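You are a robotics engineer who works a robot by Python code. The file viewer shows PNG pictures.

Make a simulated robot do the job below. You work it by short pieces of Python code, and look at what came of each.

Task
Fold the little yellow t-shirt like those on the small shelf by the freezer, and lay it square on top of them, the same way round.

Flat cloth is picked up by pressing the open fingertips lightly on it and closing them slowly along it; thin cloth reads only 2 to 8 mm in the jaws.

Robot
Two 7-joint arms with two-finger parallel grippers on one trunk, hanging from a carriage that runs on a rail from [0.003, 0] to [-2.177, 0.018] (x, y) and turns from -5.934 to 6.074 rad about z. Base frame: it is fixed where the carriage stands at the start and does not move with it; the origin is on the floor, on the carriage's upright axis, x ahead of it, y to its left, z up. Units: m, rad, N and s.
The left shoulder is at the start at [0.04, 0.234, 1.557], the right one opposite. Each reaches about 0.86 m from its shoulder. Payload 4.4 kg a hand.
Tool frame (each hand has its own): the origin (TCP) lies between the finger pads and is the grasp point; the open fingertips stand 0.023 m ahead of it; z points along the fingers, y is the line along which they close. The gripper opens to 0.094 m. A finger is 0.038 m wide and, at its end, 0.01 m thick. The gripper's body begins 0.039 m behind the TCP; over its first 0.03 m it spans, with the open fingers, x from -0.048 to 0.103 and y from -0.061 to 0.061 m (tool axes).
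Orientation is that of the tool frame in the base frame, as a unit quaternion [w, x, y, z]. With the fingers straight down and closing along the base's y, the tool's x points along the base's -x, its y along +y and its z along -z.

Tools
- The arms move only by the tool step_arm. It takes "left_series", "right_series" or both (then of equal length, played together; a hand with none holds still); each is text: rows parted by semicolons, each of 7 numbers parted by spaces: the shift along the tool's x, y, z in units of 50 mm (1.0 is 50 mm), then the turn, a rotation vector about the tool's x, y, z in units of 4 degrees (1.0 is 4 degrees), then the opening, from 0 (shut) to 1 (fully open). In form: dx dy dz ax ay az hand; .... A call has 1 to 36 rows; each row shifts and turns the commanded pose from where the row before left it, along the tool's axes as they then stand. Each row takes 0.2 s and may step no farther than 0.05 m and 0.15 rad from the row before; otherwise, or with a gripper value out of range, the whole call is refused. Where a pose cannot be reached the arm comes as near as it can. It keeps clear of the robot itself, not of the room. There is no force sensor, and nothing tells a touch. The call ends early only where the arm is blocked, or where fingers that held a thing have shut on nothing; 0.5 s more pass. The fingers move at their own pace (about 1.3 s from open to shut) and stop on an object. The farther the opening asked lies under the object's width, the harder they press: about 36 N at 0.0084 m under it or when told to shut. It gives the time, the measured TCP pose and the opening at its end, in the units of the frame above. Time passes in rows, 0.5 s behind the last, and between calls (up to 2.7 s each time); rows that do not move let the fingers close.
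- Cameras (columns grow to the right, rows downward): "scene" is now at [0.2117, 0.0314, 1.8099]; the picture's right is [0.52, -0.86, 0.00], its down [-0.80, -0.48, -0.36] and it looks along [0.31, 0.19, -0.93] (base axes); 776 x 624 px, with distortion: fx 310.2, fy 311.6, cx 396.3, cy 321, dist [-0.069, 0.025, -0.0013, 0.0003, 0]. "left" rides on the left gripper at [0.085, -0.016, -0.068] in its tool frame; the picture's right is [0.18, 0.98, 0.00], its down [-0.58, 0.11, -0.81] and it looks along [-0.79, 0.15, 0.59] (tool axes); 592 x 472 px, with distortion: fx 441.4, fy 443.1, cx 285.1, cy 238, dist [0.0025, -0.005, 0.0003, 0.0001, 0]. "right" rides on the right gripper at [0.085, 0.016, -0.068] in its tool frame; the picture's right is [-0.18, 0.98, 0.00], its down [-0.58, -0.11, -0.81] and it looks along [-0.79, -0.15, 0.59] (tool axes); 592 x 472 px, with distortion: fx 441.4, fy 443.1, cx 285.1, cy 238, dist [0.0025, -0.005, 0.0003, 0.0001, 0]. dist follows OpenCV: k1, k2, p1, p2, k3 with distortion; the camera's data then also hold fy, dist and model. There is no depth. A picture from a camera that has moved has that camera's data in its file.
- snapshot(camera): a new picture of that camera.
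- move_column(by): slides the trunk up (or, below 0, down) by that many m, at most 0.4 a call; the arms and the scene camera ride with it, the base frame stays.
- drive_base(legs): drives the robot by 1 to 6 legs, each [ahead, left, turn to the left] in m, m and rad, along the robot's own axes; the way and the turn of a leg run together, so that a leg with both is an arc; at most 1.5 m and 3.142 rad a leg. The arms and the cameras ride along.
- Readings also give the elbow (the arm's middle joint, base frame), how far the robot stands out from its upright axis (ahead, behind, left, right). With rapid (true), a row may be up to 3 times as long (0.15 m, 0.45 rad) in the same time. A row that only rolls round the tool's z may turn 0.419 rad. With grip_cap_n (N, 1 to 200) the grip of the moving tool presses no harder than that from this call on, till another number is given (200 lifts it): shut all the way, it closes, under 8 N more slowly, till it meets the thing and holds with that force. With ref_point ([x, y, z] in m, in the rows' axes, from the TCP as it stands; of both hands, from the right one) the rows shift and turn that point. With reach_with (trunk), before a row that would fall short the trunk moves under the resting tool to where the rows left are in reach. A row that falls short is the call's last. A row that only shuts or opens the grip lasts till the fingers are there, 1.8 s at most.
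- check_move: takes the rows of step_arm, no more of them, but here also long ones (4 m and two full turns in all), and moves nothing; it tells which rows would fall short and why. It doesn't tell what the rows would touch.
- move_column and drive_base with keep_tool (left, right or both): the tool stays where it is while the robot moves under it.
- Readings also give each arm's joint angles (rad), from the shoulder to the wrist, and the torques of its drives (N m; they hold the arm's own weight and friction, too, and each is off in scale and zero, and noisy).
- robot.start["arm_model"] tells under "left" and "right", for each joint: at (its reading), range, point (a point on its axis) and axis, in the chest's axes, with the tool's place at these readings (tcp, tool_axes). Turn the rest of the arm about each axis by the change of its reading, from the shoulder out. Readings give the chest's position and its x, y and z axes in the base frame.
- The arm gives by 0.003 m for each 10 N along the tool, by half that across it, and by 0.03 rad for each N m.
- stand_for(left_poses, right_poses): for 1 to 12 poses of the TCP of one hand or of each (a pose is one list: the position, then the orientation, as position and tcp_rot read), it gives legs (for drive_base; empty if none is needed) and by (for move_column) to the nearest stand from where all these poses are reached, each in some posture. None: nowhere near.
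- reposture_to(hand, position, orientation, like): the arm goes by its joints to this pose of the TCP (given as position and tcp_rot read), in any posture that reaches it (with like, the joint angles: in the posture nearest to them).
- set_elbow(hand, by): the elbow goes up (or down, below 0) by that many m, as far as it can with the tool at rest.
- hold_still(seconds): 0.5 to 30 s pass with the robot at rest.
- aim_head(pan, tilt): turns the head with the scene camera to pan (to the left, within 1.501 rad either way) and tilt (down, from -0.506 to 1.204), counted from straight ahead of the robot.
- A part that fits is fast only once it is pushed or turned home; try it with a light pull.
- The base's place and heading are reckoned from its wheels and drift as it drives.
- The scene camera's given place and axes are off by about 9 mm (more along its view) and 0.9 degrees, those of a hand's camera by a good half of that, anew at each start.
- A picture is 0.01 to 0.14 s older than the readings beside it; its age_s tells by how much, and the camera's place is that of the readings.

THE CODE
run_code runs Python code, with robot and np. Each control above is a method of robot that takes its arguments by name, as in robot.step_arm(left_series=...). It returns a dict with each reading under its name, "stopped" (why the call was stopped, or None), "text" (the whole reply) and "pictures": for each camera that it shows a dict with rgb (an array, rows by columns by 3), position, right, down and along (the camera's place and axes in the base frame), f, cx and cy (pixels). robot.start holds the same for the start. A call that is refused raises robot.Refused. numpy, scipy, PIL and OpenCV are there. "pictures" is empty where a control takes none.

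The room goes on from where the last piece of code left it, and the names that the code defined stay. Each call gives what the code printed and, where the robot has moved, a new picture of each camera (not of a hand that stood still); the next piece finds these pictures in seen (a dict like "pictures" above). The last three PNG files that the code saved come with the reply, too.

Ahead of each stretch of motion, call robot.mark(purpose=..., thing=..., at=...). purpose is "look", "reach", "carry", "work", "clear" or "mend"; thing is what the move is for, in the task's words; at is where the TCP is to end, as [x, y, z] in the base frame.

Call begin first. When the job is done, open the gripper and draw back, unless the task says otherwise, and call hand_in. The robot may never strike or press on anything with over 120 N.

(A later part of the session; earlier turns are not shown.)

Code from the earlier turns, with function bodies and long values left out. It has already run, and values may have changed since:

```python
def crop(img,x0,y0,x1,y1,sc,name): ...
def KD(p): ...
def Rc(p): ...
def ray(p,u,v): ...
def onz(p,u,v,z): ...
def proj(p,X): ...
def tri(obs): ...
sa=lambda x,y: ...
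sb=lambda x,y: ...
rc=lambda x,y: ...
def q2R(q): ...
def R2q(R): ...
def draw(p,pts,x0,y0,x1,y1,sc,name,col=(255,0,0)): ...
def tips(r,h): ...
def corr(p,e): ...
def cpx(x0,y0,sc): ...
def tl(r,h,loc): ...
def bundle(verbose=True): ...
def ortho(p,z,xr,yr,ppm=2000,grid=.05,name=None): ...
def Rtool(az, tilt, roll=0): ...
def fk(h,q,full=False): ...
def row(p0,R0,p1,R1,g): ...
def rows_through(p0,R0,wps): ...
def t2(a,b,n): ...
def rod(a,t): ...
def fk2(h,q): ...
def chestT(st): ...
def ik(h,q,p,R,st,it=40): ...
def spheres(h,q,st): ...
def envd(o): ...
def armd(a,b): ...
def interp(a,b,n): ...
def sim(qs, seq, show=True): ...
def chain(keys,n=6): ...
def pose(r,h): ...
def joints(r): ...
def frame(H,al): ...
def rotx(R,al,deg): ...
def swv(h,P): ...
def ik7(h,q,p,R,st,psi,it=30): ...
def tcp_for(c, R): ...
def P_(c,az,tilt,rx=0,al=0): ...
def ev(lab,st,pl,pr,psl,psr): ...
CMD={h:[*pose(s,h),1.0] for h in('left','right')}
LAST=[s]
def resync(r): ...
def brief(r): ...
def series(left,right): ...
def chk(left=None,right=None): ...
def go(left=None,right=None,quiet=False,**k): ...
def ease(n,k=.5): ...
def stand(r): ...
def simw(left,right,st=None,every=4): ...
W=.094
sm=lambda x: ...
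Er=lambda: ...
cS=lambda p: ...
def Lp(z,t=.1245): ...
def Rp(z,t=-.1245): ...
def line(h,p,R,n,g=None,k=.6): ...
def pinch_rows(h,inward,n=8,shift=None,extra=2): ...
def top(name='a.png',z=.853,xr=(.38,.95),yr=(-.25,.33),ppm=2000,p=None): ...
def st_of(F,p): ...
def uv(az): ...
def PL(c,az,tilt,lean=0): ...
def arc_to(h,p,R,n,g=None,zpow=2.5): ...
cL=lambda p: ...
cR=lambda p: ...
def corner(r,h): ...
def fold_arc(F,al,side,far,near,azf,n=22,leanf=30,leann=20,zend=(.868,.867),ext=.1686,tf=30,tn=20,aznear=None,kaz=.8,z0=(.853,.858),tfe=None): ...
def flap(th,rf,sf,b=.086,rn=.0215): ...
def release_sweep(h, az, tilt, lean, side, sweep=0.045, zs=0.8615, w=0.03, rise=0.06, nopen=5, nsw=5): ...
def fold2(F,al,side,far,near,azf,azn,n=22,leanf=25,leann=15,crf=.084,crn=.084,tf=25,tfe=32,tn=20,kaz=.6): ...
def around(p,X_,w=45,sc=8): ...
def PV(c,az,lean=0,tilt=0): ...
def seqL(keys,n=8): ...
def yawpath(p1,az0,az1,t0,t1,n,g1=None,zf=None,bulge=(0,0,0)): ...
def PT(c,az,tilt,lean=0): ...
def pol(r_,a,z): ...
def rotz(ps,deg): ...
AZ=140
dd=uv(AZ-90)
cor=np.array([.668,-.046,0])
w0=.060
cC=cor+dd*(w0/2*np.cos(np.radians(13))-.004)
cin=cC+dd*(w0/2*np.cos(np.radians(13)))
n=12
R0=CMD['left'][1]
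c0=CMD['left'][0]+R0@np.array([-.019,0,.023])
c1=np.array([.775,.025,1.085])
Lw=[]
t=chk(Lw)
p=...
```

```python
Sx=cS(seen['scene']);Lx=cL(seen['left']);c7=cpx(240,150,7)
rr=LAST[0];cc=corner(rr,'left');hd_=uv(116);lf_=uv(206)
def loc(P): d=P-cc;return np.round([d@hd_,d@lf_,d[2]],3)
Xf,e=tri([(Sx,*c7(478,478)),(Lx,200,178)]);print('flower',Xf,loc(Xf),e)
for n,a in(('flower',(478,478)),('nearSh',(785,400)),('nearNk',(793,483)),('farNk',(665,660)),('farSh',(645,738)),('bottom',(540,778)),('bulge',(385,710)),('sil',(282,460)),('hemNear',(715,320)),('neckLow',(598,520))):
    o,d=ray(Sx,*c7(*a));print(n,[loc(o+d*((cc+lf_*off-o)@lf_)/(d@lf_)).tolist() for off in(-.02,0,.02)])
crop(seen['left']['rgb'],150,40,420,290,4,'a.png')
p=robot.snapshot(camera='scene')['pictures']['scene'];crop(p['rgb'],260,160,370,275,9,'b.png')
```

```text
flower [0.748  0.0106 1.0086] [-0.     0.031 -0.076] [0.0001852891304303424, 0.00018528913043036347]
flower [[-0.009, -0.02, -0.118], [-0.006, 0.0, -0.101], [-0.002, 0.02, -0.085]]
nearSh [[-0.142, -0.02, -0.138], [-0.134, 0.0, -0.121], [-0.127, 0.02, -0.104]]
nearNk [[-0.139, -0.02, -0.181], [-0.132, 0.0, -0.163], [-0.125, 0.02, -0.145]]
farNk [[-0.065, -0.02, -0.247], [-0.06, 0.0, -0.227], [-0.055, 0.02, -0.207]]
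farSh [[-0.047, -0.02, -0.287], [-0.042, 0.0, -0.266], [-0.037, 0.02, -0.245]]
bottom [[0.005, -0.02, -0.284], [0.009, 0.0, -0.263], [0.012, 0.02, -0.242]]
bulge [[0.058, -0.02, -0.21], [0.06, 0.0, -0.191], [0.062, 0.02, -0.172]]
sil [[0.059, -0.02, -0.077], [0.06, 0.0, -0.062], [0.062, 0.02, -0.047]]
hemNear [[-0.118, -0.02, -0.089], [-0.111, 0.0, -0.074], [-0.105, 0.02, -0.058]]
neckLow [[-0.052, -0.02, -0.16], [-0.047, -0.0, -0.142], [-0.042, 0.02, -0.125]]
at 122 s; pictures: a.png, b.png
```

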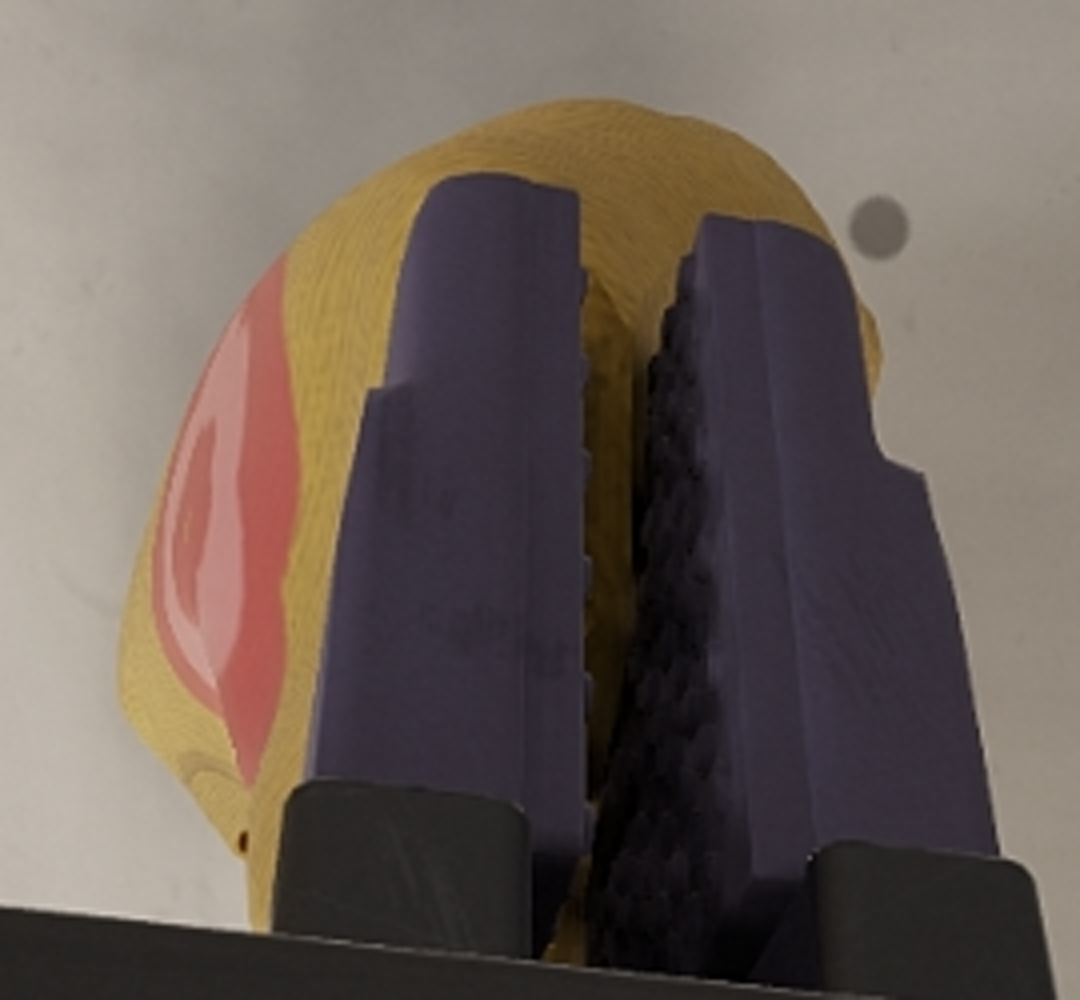

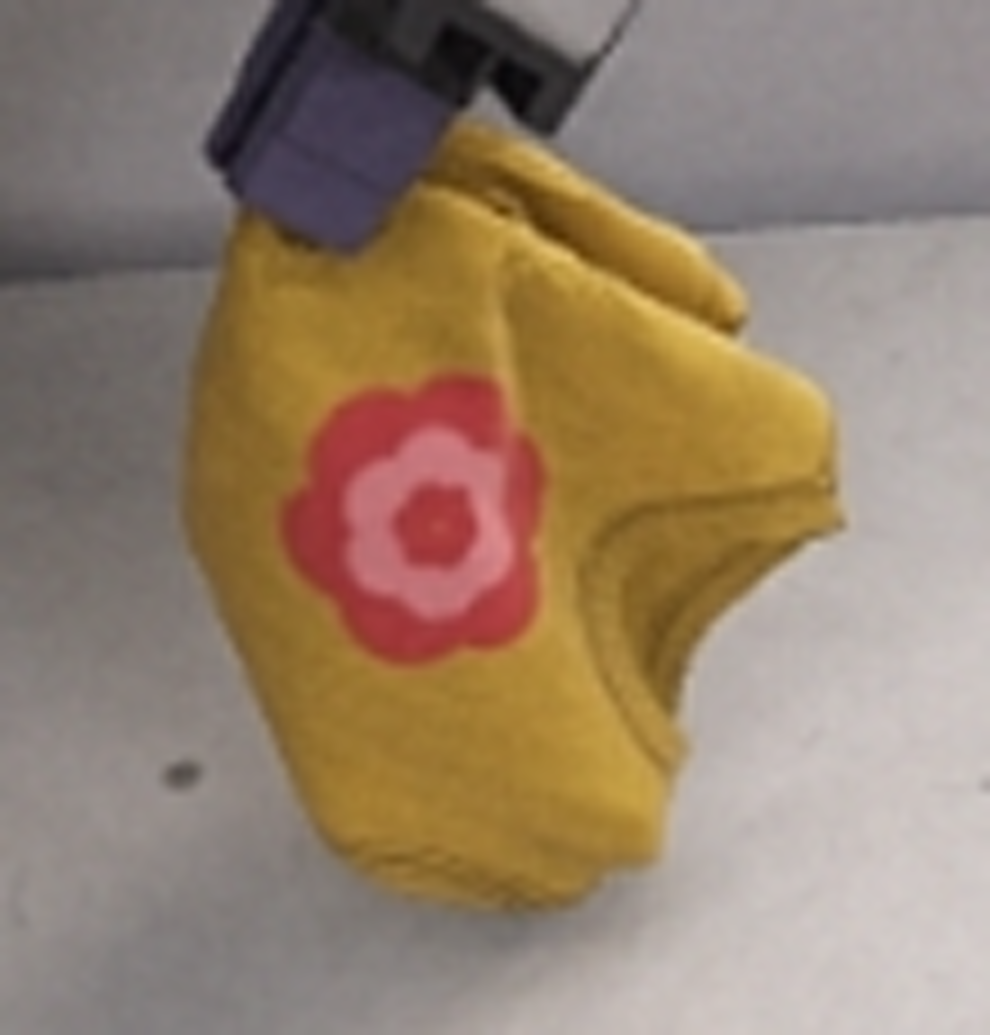

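```python
c0=corner(LAST[0],'left');cA=np.array([.848,.058,1.098]);AZ2=108;tr=uv(AZ2+90);Lw=[]
for f in ease(6,.8): Lw.append((*PT(c0+(cA-c0)*f,116+(AZ2-116)*f,48,0),0.))
for f in ease(18,.6):
    x=.205*f;z=np.interp(x,[0,.02,.05,.10,.15,.185,.205],[1.098,1.072,1.04,.985,.925,.882,.862])
    c=cA+tr*x;c[2]=z;Lw.append((*PT(c,AZ2,48,-25*sm(f)),0.))
simw(Lw,None,every=5);t=chk(Lw)
robot.mark(purpose="mend",thing="folded yellow t-shirt (sleeve slipped out; lay it back on the freezer)",at=[float(v) for v in Lw[-1][0]])
if 'every row' in t:
    r=go(Lw);p=top('b.png',z=.862,xr=(.55,.95),yr=(-.2,.22),ppm=2500);crop(p['rgb'],260,200,390,310,8,'a.png')
```

```text
0       err 0.000 0.000 arms 0.345 L wall 0.277 R table 0.260 elb [0.59 0.1  1.35] [-0.44 -0.37  1.2 ] [ 0.9  1.9 -1.4  1.2  1.7 -1.9 -0.4] [ 1.2  0.8 -1.4  2.   1.  -1.4 -2.2]
5       err 0.000 0.000 arms 0.345 L lid 0.291 R table 0.260 elb [0.6  0.07 1.33] [-0.44 -0.37  1.2 ] [ 0.8  1.8 -1.4  0.9  1.5 -1.9 -0.7] [ 1.2  0.8 -1.4  2.   1.  -1.4 -2.2]
10      err 0.000 0.000 arms 0.345 L lid 0.236 R table 0.260 elb [0.6  0.09 1.34] [-0.44 -0.37  1.2 ] [ 0.8  1.8 -1.5  1.2  1.6 -1.8 -0.5] [ 1.2  0.8 -1.4  2.   1.  -1.4 -2.2]
15      err 0.000 0.000 arms 0.345 L lid 0.145 R table 0.260 elb [0.6  0.08 1.33] [-0.44 -0.37  1.2 ] [ 0.8  1.8 -1.6  1.5  1.5 -1.6  0.1] [ 1.2  0.8 -1.4  2.   1.  -1.4 -2.2]
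20      err 0.000 0.000 arms 0.345 L lid 0.057 R table 0.260 elb [0.61 0.04 1.28] [-0.44 -0.37  1.2 ] [ 0.7  1.6 -1.7  1.6  1.4 -1.5  0.5] [ 1.2  0.8 -1.4  2.   1.  -1.4 -2.2]
23      err 0.000 0.000 arms 0.345 L lid 0.033 R table 0.260 elb [0.61 0.03 1.27] [-0.44 -0.37  1.2 ] [ 0.7  1.6 -1.7  1.7  1.4 -1.5  0.6] [ 1.2  0.8 -1.4  2.   1.  -1.4 -2.2]
worst [0.0002 0.    ] [0.3447 0.0334 0.2601]
check: every row is in reach
t 126.8 stopped None base [-0.0008, 0.0013, -1.437] chest [0.0002, 0.0, 1.2912]
left [ 0.6434 -0.0135  0.8891] dev mm [ 0.9 -0.1  0.4] deg 0.25 w 0.0067 elb [0.611, 0.028, 1.266] 
   q [0.52, 1.574, -1.538, 1.662, 1.414, -1.477, 0.553] tau [4.92, 12.65, 5.65, 0.07, 0.07, -0.77, -0.02]
right [-0.1069 -0.5303  1.0435] dev mm [0.6 0.  0. ] deg 0.00 w 0.0426 elb [-0.437, -0.369, 1.2] 
   q [1.222, 0.808, -1.415, 2.012, 1.026, -1.37, -2.182] tau [19.24, 4.2, 7.03, 1.58, -0.77, 0.11, 0.23]
at 127 s; pictures: scene, left, b.png, a.png
```

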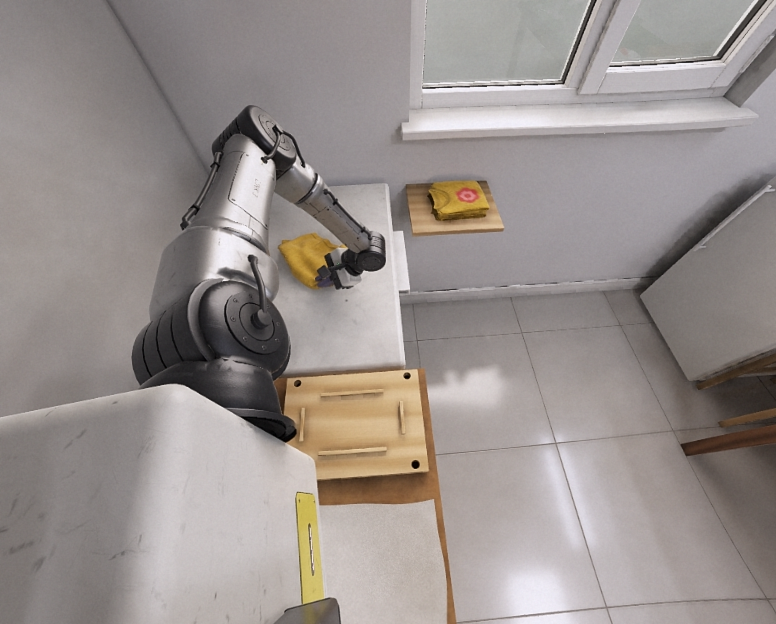

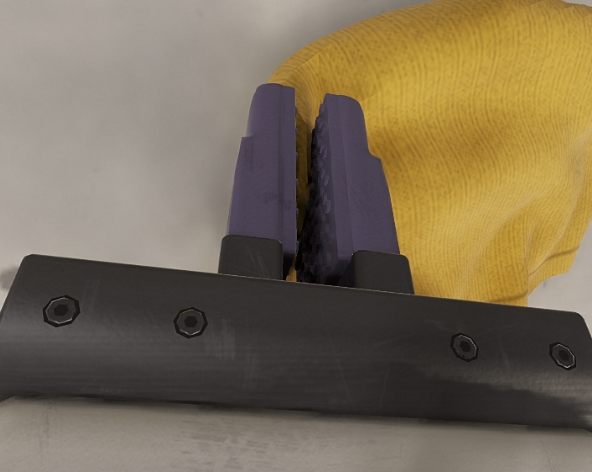

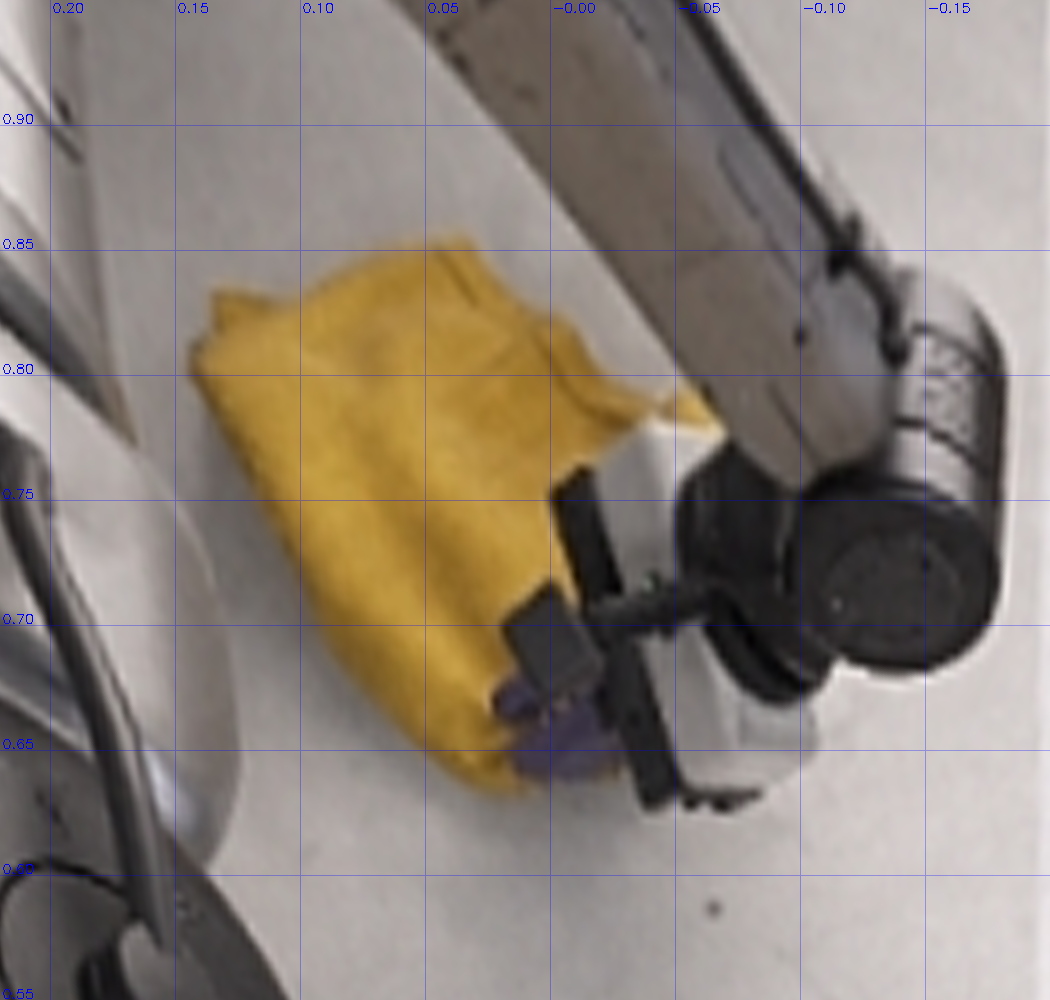

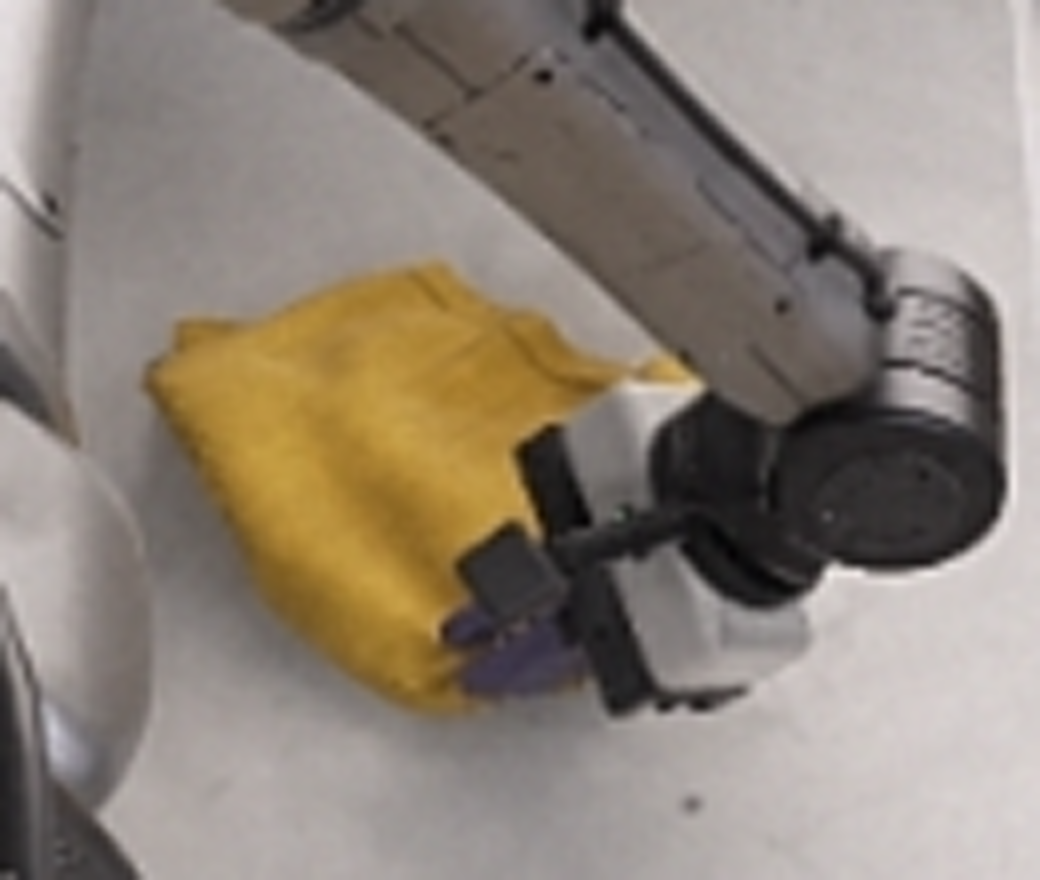

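```python
c0=corner(LAST[0],'left');Lw=[]
for i in range(1,6):
    f=i/5;Lw.append((*PT(c0+tr*.021*np.clip((i-1)/4,0,1)+[0,0,.008*f],AZ2,48,-25+10*f),min(1,1.2*f)*.05/W))
c=c0+tr*.021+[0,0,.008]
for f in ease(12,.7):
    cc=c+(np.array([.74,.0,1.02])-c)*np.array([f**2,f**2,1-(1-f)**1.5]);Lw.append((*PT(cc,AZ2-45*f,48-3*f,-15*(1-f)),.05/W))
simw(Lw,None,every=8)
r=go(Lw);p=top('b.png',z=.862,xr=(.55,.95),yr=(-.2,.22),ppm=2500)
```

```text
0       err 0.000 0.000 arms 0.345 L lid 0.037 R table 0.260 elb [0.61 0.03 1.27] [-0.44 -0.37  1.2 ] [ 0.5  1.6 -1.5  1.7  1.4 -1.5  0.5] [ 1.2  0.8 -1.4  2.   1.  -1.4 -2.2]
8       err 0.000 0.000 arms 0.345 L lid 0.113 R table 0.260 elb [0.61 0.06 1.33] [-0.44 -0.37  1.2 ] [ 0.6  1.8 -1.5  1.9  1.4 -1.5  0.2] [ 1.2  0.8 -1.4  2.   1.  -1.4 -2.2]
16      err 0.000 0.000 arms 0.345 L lid 0.215 R table 0.260 elb [0.58 0.1  1.4 ] [-0.44 -0.37  1.2 ] [ 0.6  2.  -1.4  1.8  1.2 -1.4 -0.5] [ 1.2  0.8 -1.4  2.   1.  -1.4 -2.2]
worst [0.0002 0.    ] [0.3447 0.0374 0.2599]
t 131.4 stopped None base [-0.0009, 0.0013, -1.437] chest [-0.0001, 0.0, 1.2915]
left [ 0.7391 -0.0026  1.0497] dev mm [ 0.4 -0.1  0. ] deg 0.24 w 0.0501 elb [0.582, 0.103, 1.394] 
   q [0.597, 1.979, -1.403, 1.833, 1.241, -1.4, -0.538] tau [0.65, 12.8, 7.86, -2.08, -0.33, -0.8, -0.01]
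right [-0.1074 -0.5304  1.0436] dev mm [ 0.1 -0.1  0.1] deg 0.00 w 0.0426 elb [-0.437, -0.369, 1.2] 
   q [1.222, 0.808, -1.415, 2.012, 1.026, -1.37, -2.182] tau [19.58, 3.88, 7.02, 1.72, -0.71, 0.1, 0.2]
at 131 s; pictures: scene, left, b.png
```

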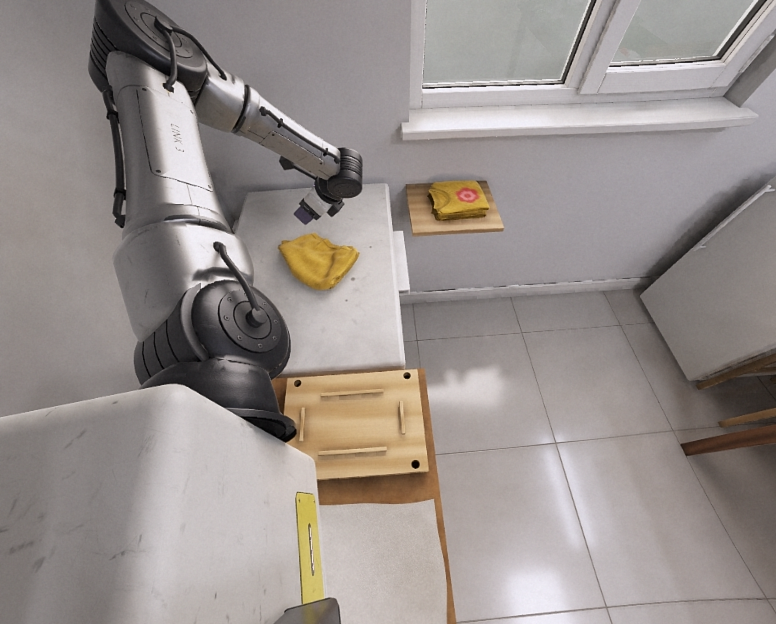

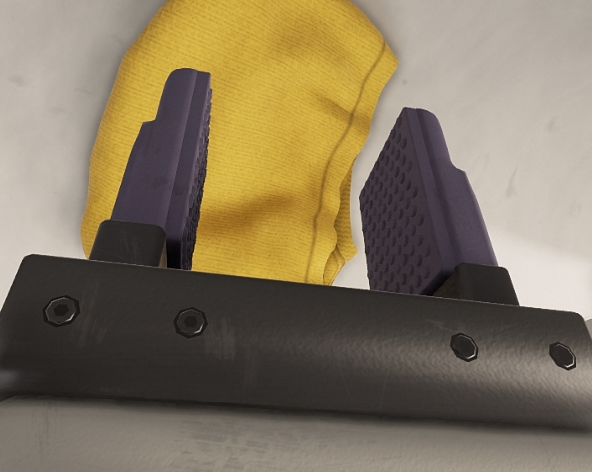

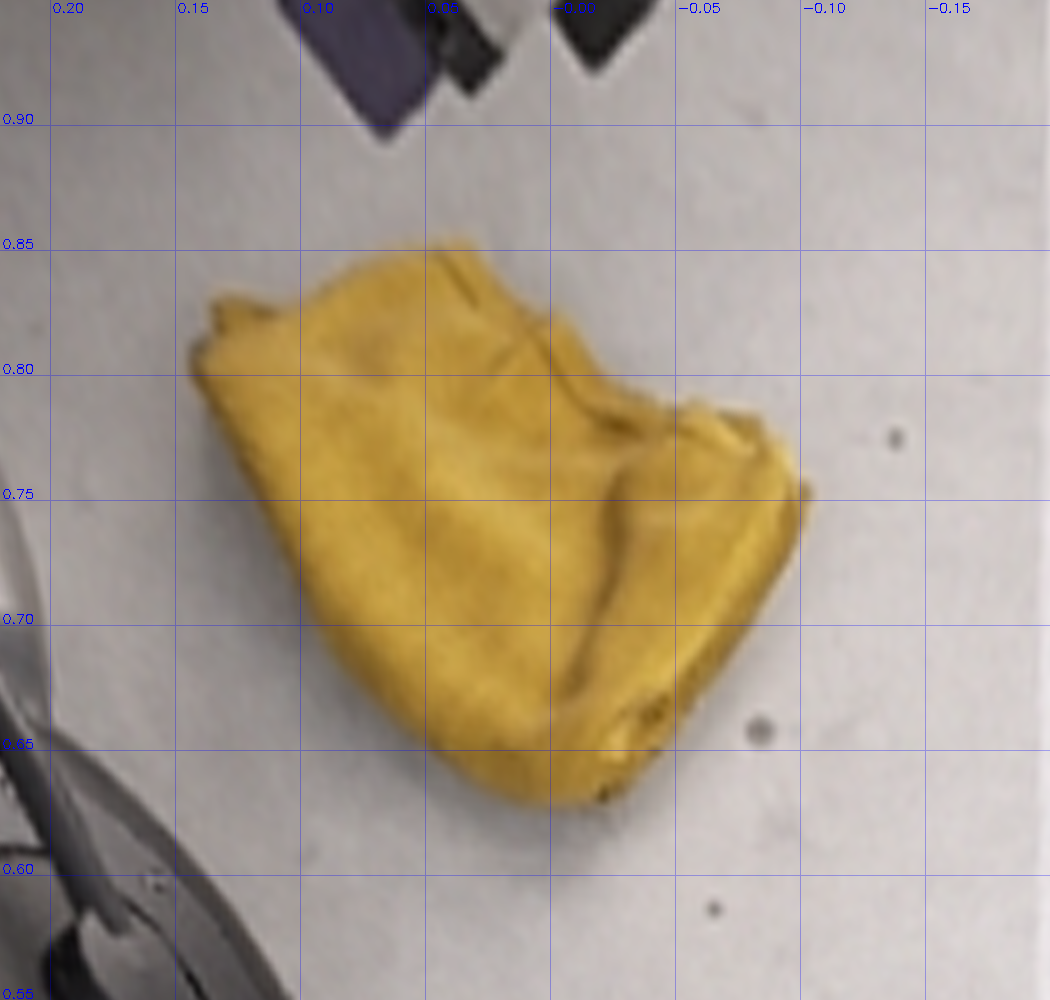

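```python
ortho(cL(seen['left']),.866,(.60,.90),(-.12,.18),3200,grid=.025,name='a.png')
q0=joints(LAST[0]);st0=stand(LAST[0]);cl=tuple(CMD['left'][:2])
hc=np.array([.79,-.005,0]);ub=uv(146)
for hd in(st0[0],-60):
    st=(hd,1.29)
    keys=[('now',st0,cl),('over',st0,PV(hc+[0,0,.90],56)),('turn',st,PV(hc+[0,0,.90],56)),('pinch',st,PV(hc+[0,0,.86],56)),('top',st,PV(hc+ub*.16+[0,0,.99],56,-10)),('end',st,PV(hc+ub*.31+[0,0,.87],56,-20)),('end2',st,PV(hc+ub*.36+[0,0,.87],56,0))]
    q,o=sim(q0,seqL(keys));print('worst',o[:,:2].max(0),o[:,2:].min(0))
```

```text
now     err 0.000 0.000 arms 0.345 L lid 0.215 R table 0.260 elb [0.58 0.1  1.39] [-0.44 -0.37  1.2 ] [ 0.6  2.  -1.4  1.8  1.2 -1.4 -0.5] [ 1.2  0.8 -1.4  2.   1.  -1.4 -2.2]
over    err 0.000 0.000 arms 0.345 L lid 0.106 R table 0.260 elb [0.59 0.11 1.32] [-0.44 -0.37  1.2 ] [ 1.   1.8 -2.   1.3  2.1 -0.7 -1.5] [ 1.2  0.8 -1.4  2.   1.  -1.4 -2.2]
turn    err 0.000 0.000 arms 0.345 L lid 0.106 R table 0.259 elb [0.59 0.11 1.32] [-0.44 -0.37  1.2 ] [ 1.   1.8 -2.   1.3  2.1 -0.7 -1.5] [ 1.2  0.8 -1.4  2.   1.  -1.4 -2.2]
pinch   err 0.000 0.000 arms 0.345 L lid 0.066 R table 0.259 elb [0.6  0.08 1.3 ] [-0.44 -0.37  1.2 ] [ 1.   1.7 -2.1  1.3  2.3 -0.6 -1.6] [ 1.2  0.8 -1.4  2.   1.  -1.4 -2.2]
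top     err 0.000 0.000 arms 0.345 L lid 0.189 R table 0.259 elb [0.51 0.18 1.46] [-0.44 -0.37  1.2 ] [ 0.7  2.3 -1.9  2.   1.8 -0.3 -1.2] [ 1.2  0.8 -1.4  2.   1.  -1.4 -2.2]
end     err 0.000 0.000 arms 0.345 L lid 0.059 R table 0.259 elb [0.6  0.07 1.31] [-0.44 -0.37  1.2 ] [ 0.2  1.7 -2.3  2.1  2.1  1.  -1.5] [ 1.2  0.8 -1.4  2.   1.  -1.4 -2.2]
end2    err 0.000 0.000 arms 0.345 L table 0.068 R table 0.259 elb [0.6  0.07 1.33] [-0.44 -0.37  1.2 ] [ 0.2  1.8 -2.3  2.1  2.1  0.6 -1.5] [ 1.2  0.8 -1.4  2.   1.  -1.4 -2.2]
worst [0.0002 0.    ] [0.3447 0.059  0.2588]
now     err 0.000 0.000 arms 0.345 L lid 0.215 R table 0.260 elb [0.58 0.1  1.39] [-0.44 -0.37  1.2 ] [ 0.6  2.  -1.4  1.8  1.2 -1.4 -0.5] [ 1.2  0.8 -1.4  2.   1.  -1.4 -2.2]
over    err 0.000 0.000 arms 0.345 L lid 0.106 R table 0.260 elb [0.59 0.11 1.32] [-0.44 -0.37  1.2 ] [ 1.   1.8 -2.   1.3  2.1 -0.7 -1.5] [ 1.2  0.8 -1.4  2.   1.  -1.4 -2.2]
turn    err 0.000 0.000 arms 0.345 L lid 0.106 R table 0.282 elb [0.58 0.19 1.24] [-0.27 -0.51  1.2 ] [ 1.1  1.4 -1.6  1.2  1.7 -1.1 -1.3] [ 1.2  0.8 -1.4  2.   1.  -1.4 -2.2]
pinch   err 0.000 0.000 arms 0.345 L lid 0.066 R table 0.282 elb [0.58 0.17 1.22] [-0.27 -0.51  1.2 ] [ 1.   1.3 -1.6  1.1  1.7 -1.  -1.3] [ 1.2  0.8 -1.4  2.   1.  -1.4 -2.2]
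top     err 0.000 0.000 arms 0.345 L wall 0.032 R table 0.282 elb [0.49 0.34 1.34] [-0.27 -0.51  1.2 ] [ 1.   1.9 -1.6  2.   1.4 -0.9 -0.9] [ 1.2  0.8 -1.4  2.   1.  -1.4 -2.2]
end     err 0.000 0.000 arms 0.345 L wall -0.018 R table 0.282 elb [0.43 0.39 1.31] [-0.27 -0.51  1.2 ] [ 1.3  2.1 -2.4  2.2  0.3 -0.5 -0.3] [ 1.2  0.8 -1.4  2.   1.  -1.4 -2.2]
end2    err 0.000 0.000 arms 0.345 L wall 0.026 R table 0.282 elb [0.48 0.35 1.34] [-0.27 -0.51  1.2 ] [ 0.9  1.9 -2.1  2.2  0.8 -0.5 -0.5] [ 1.2  0.8 -1.4  2.   1.  -1.4 -2.2]
worst [0.0001 0.    ] [ 0.3447 -0.0182  0.2602]
at 131 s; pictures: a.png
```

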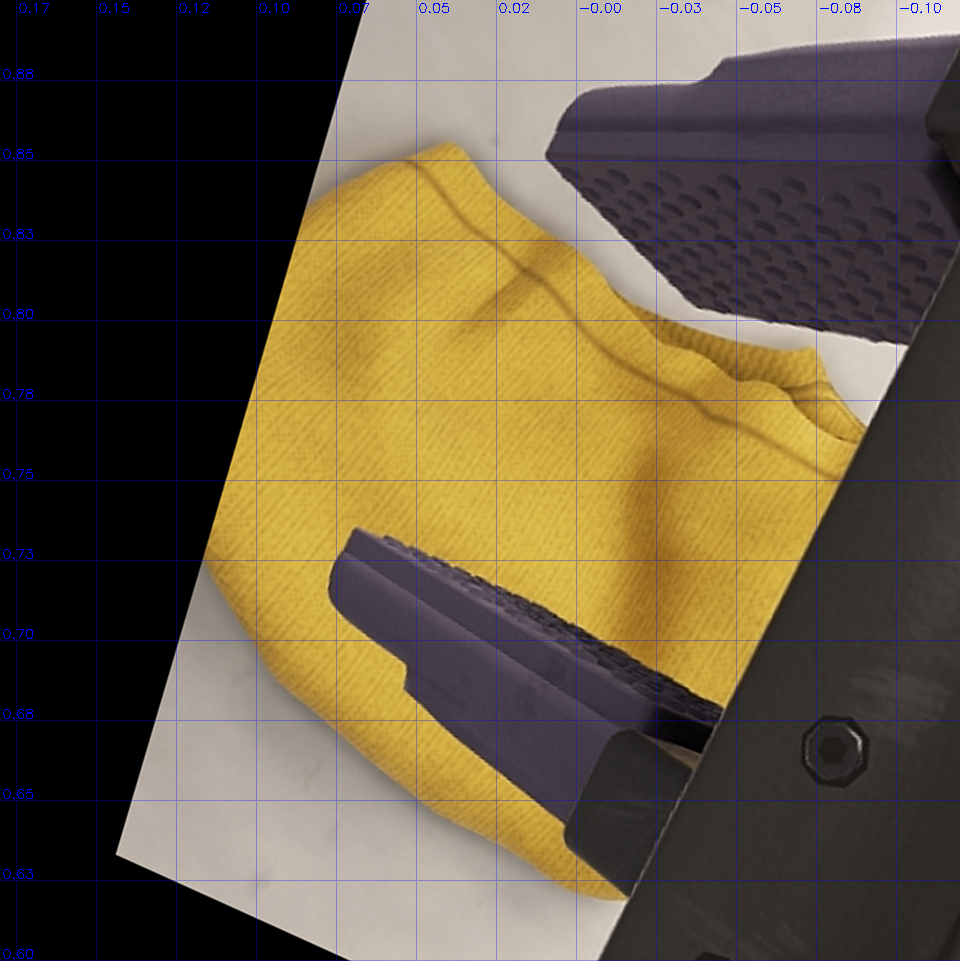

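```python
AZ=54;nv=uv(AZ-90);ev_=uv(AZ);w0=.05
cP=nv*.644+ev_*.458
robot.mark(purpose="mend",thing="hem of the yellow t-shirt (open the half fold again)",at=[float(cP[0]),float(cP[1]),.883])
Lw=arc_to('left',*PV(cP+[0,0,.8605],AZ,10),13,zpow=1.8)
r=go(Lw)
```

```text
t 134.4 stopped None base [-0.0009, 0.0013, -1.437] chest [-0.0, 0.0001, 1.292]
left [ 0.7945 -0.0105  0.8829] dev mm [ 1.1 -0.1 -0.3] deg 0.39 w 0.0501 elb [0.609, 0.051, 1.282] 
   q [0.853, 1.642, -1.988, 1.087, 2.365, -0.852, -1.719] tau [1.2, 12.04, 4.24, -5.4, 0.02, -0.28, -0.04]
right [-0.1073 -0.5302  1.0435] dev mm [0.2 0.1 0. ] deg 0.00 w 0.0426 elb [-0.437, -0.369, 1.2] 
   q [1.22, 0.808, -1.415, 2.012, 1.025, -1.368, -2.182] tau [19.34, 4.38, 6.75, 1.39, -0.71, 0.13, 0.22]
at 134 s; pictures: scene, left
```

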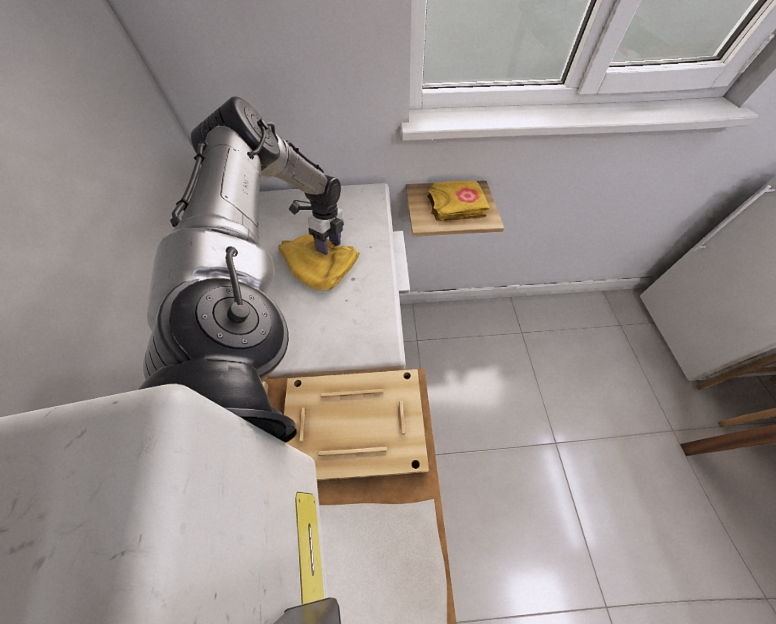

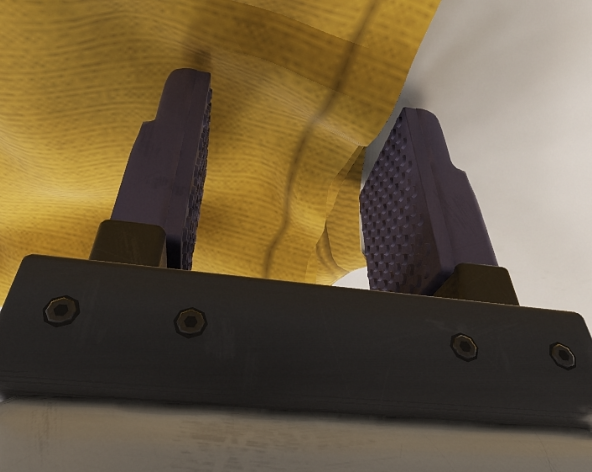

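```python
print(CMD)
s=robot.snapshot(camera='left'); 
from PIL import Image
pl=s['pictures']['left']
Image.fromarray(pl['rgb']).resize((1184,944)).save('l.png')
top('t.png',0.86,(0.4,1.15),(-0.25,0.35),1400)
```

```text
{'left': [array([ 0.7934, -0.0104,  0.8832]), array([[ 0.5878,  0.7967, -0.1405],
       [ 0.809 , -0.5789,  0.1021],
       [-0.    , -0.1736, -0.9848]]), np.float64(0.5319148936170213)], 'right': [array([-0.1075, -0.5303,  1.0435]), array([[ 0.3534, -0.9255,  0.1364],
       [-0.8686, -0.3788, -0.3194],
       [ 0.3472, -0.0056, -0.9378]]), 0.4468085106382979]}
at 134 s; pictures: l.png, t.png
```

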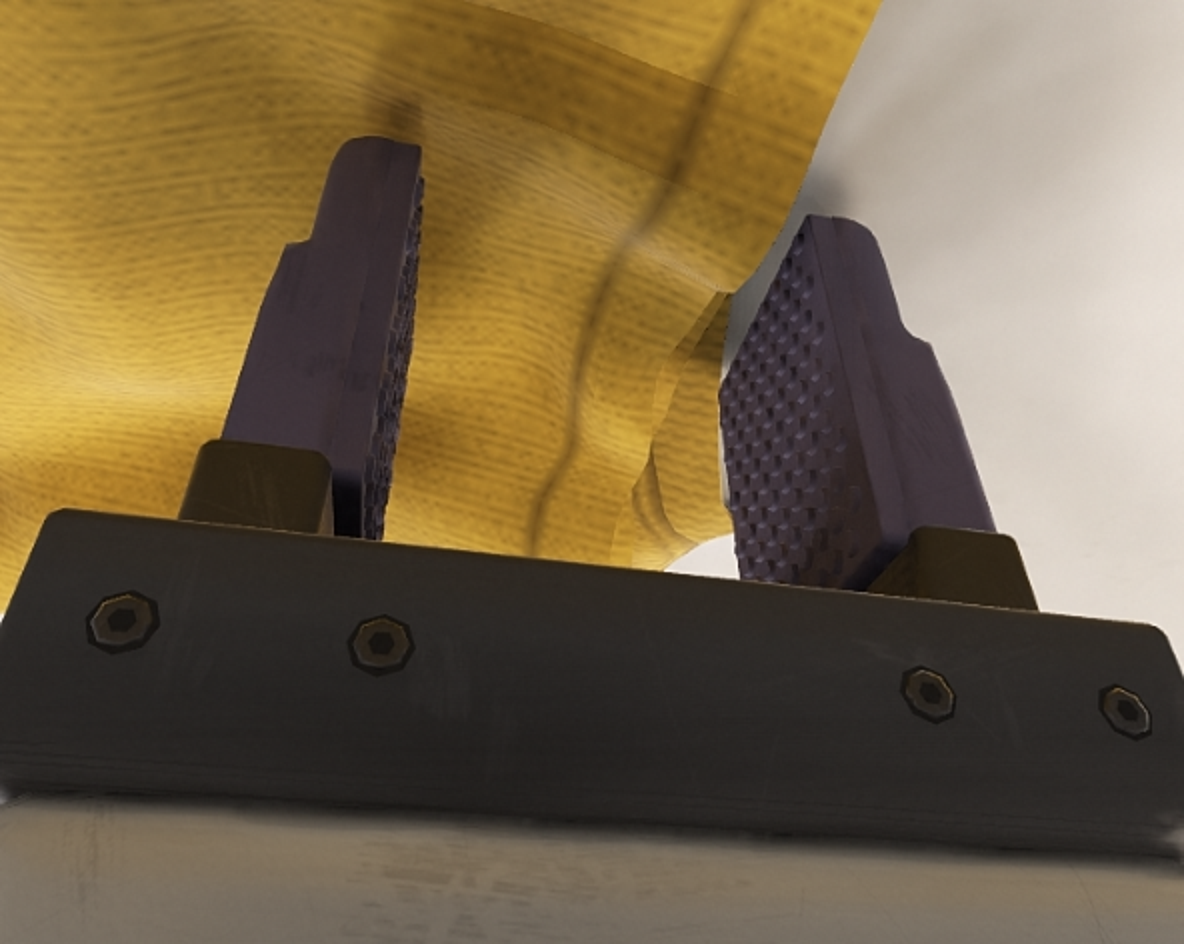

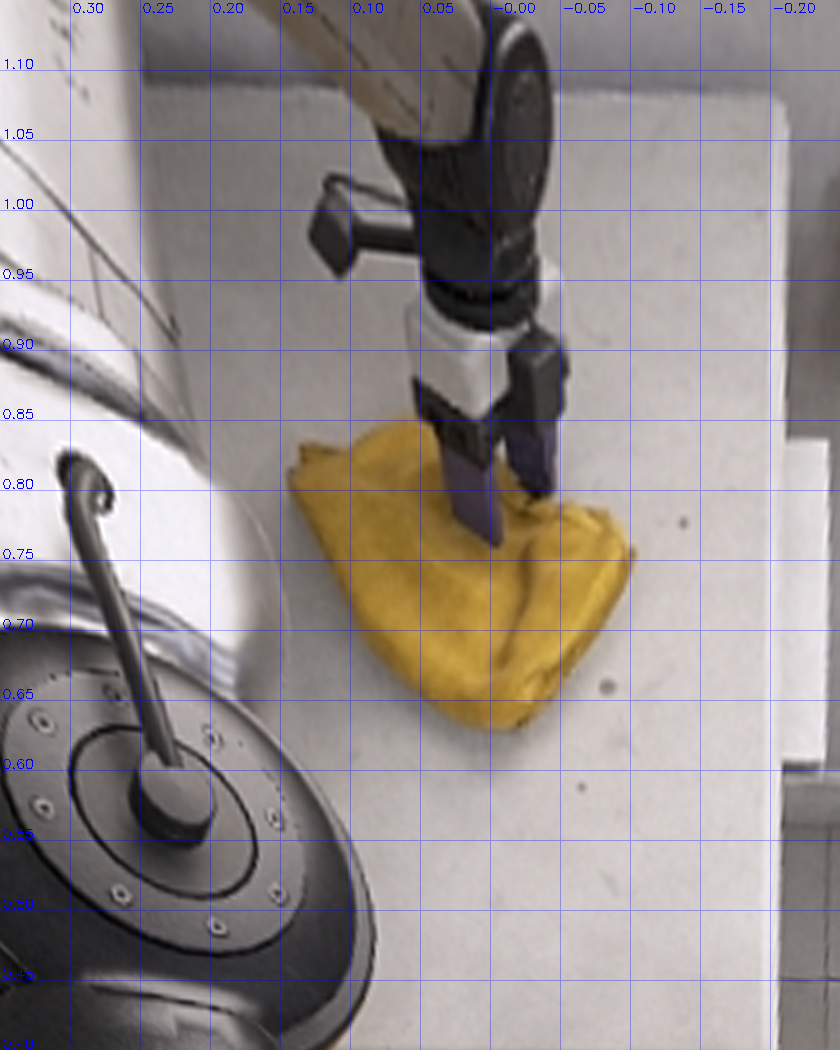

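```python
p,R=PV(cP+[0,0,.8558],54,2)
r=go(left=line('left',p,R,3,g=CMD['left'][2]))
s=robot.snapshot(camera='left'); Image.fromarray(s['pictures']['left']['rgb']).resize((1184,944)).save('l.png')
print(tl(r,'left',[0,.03,.023]),tl(r,'left',[0,-.03,.023]))
```

```text
t 135.3 stopped None base [-0.0009, 0.0013, -1.437] chest [-0.0, -0.0, 1.2921]
left [ 0.7918 -0.0086  0.8789] dev mm [ 0.9 -0.1  0.1] deg 0.16 w 0.0501 elb [0.606, 0.066, 1.295] 
   q [0.846, 1.698, -2.0, 1.206, 2.346, -0.644, -1.696] tau [1.37, 12.02, 4.41, -4.51, 0.0, -0.03, -0.09]
right [-0.1072 -0.5303  1.0435] dev mm [0.3 0.  0. ] deg 0.00 w 0.0426 elb [-0.437, -0.369, 1.2] 
   q [1.22, 0.808, -1.415, 2.012, 1.025, -1.368, -2.182] tau [19.71, 4.52, 6.83, 1.99, -0.83, 0.08, 0.24]
[ 0.8154 -0.0257  0.8548] [0.7668 0.0094 0.857 ]
at 135 s; pictures: scene, left, l.png
```

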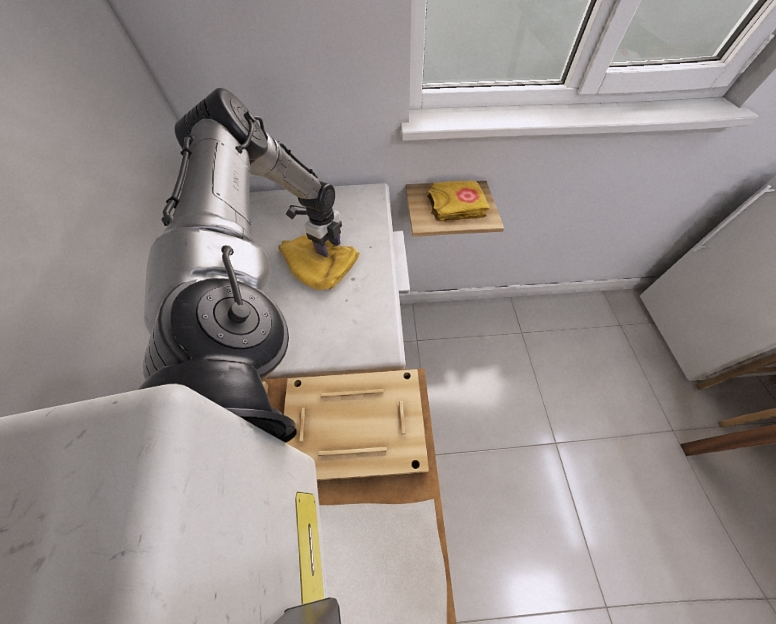

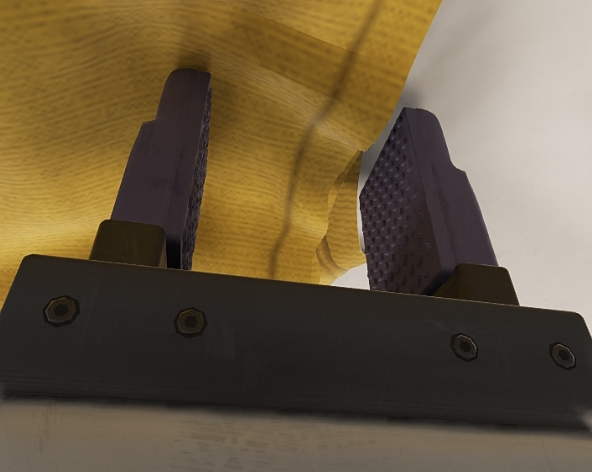

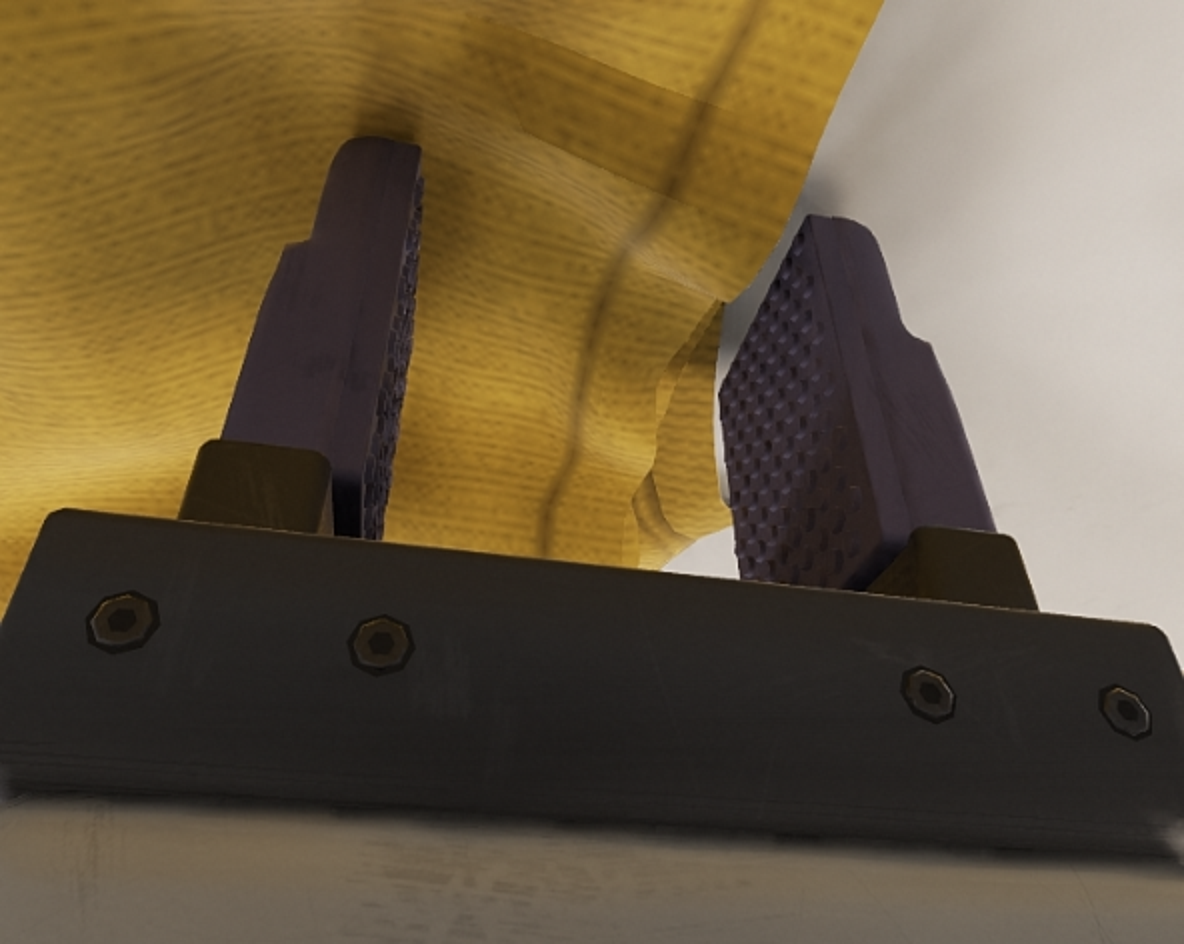

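```python
p,R=PV(cP+[0,0,.8550],54,0.5)
w=line('left',p,R,1)
sv=[CMD['left'][0].copy(),CMD['left'][1].copy(),CMD['left'][2]]
CMD['left']=[p,R,sv[2]]
w+=pinch_rows('left',uv(144))
pe=w[-1][0]
w+=[(pe+uv(146)*.002+[0,0,.010],R,0),(pe+uv(146)*.008+[0,0,.025],R,0),(pe+uv(146)*.014+[0,0,.038],R,0)]
CMD['left']=sv
r=go(left=w)
s=robot.snapshot(camera='left'); Image.fromarray(s['pictures']['left']['rgb']).resize((1184,944)).save('l.png')
ps=top('t.png',0.86,(0.5,1.0),(-0.2,0.3),1800)
```

```text
t 139.2 stopped None base [-0.0008, 0.0013, -1.437] chest [-0.0, -0.0, 1.292]
left [0.7608 0.0124 0.916 ] dev mm [ 0.2 -0.5  0. ] deg 0.11 w 0.0073 elb [0.593, 0.105, 1.342] 
   q [0.775, 1.864, -1.897, 1.449, 2.178, -0.581, -1.559] tau [-2.34, 12.59, 5.51, -3.81, -0.07, -0.07, -0.03]
right [-0.1073 -0.5304  1.0436] dev mm [ 0.2 -0.1  0.1] deg 0.00 w 0.0426 elb [-0.437, -0.369, 1.2] 
   q [1.22, 0.808, -1.415, 2.012, 1.026, -1.368, -2.182] tau [19.47, 4.38, 6.85, 1.99, -0.74, 0.13, 0.18]
at 139 s; pictures: scene, left, l.png, t.png
```

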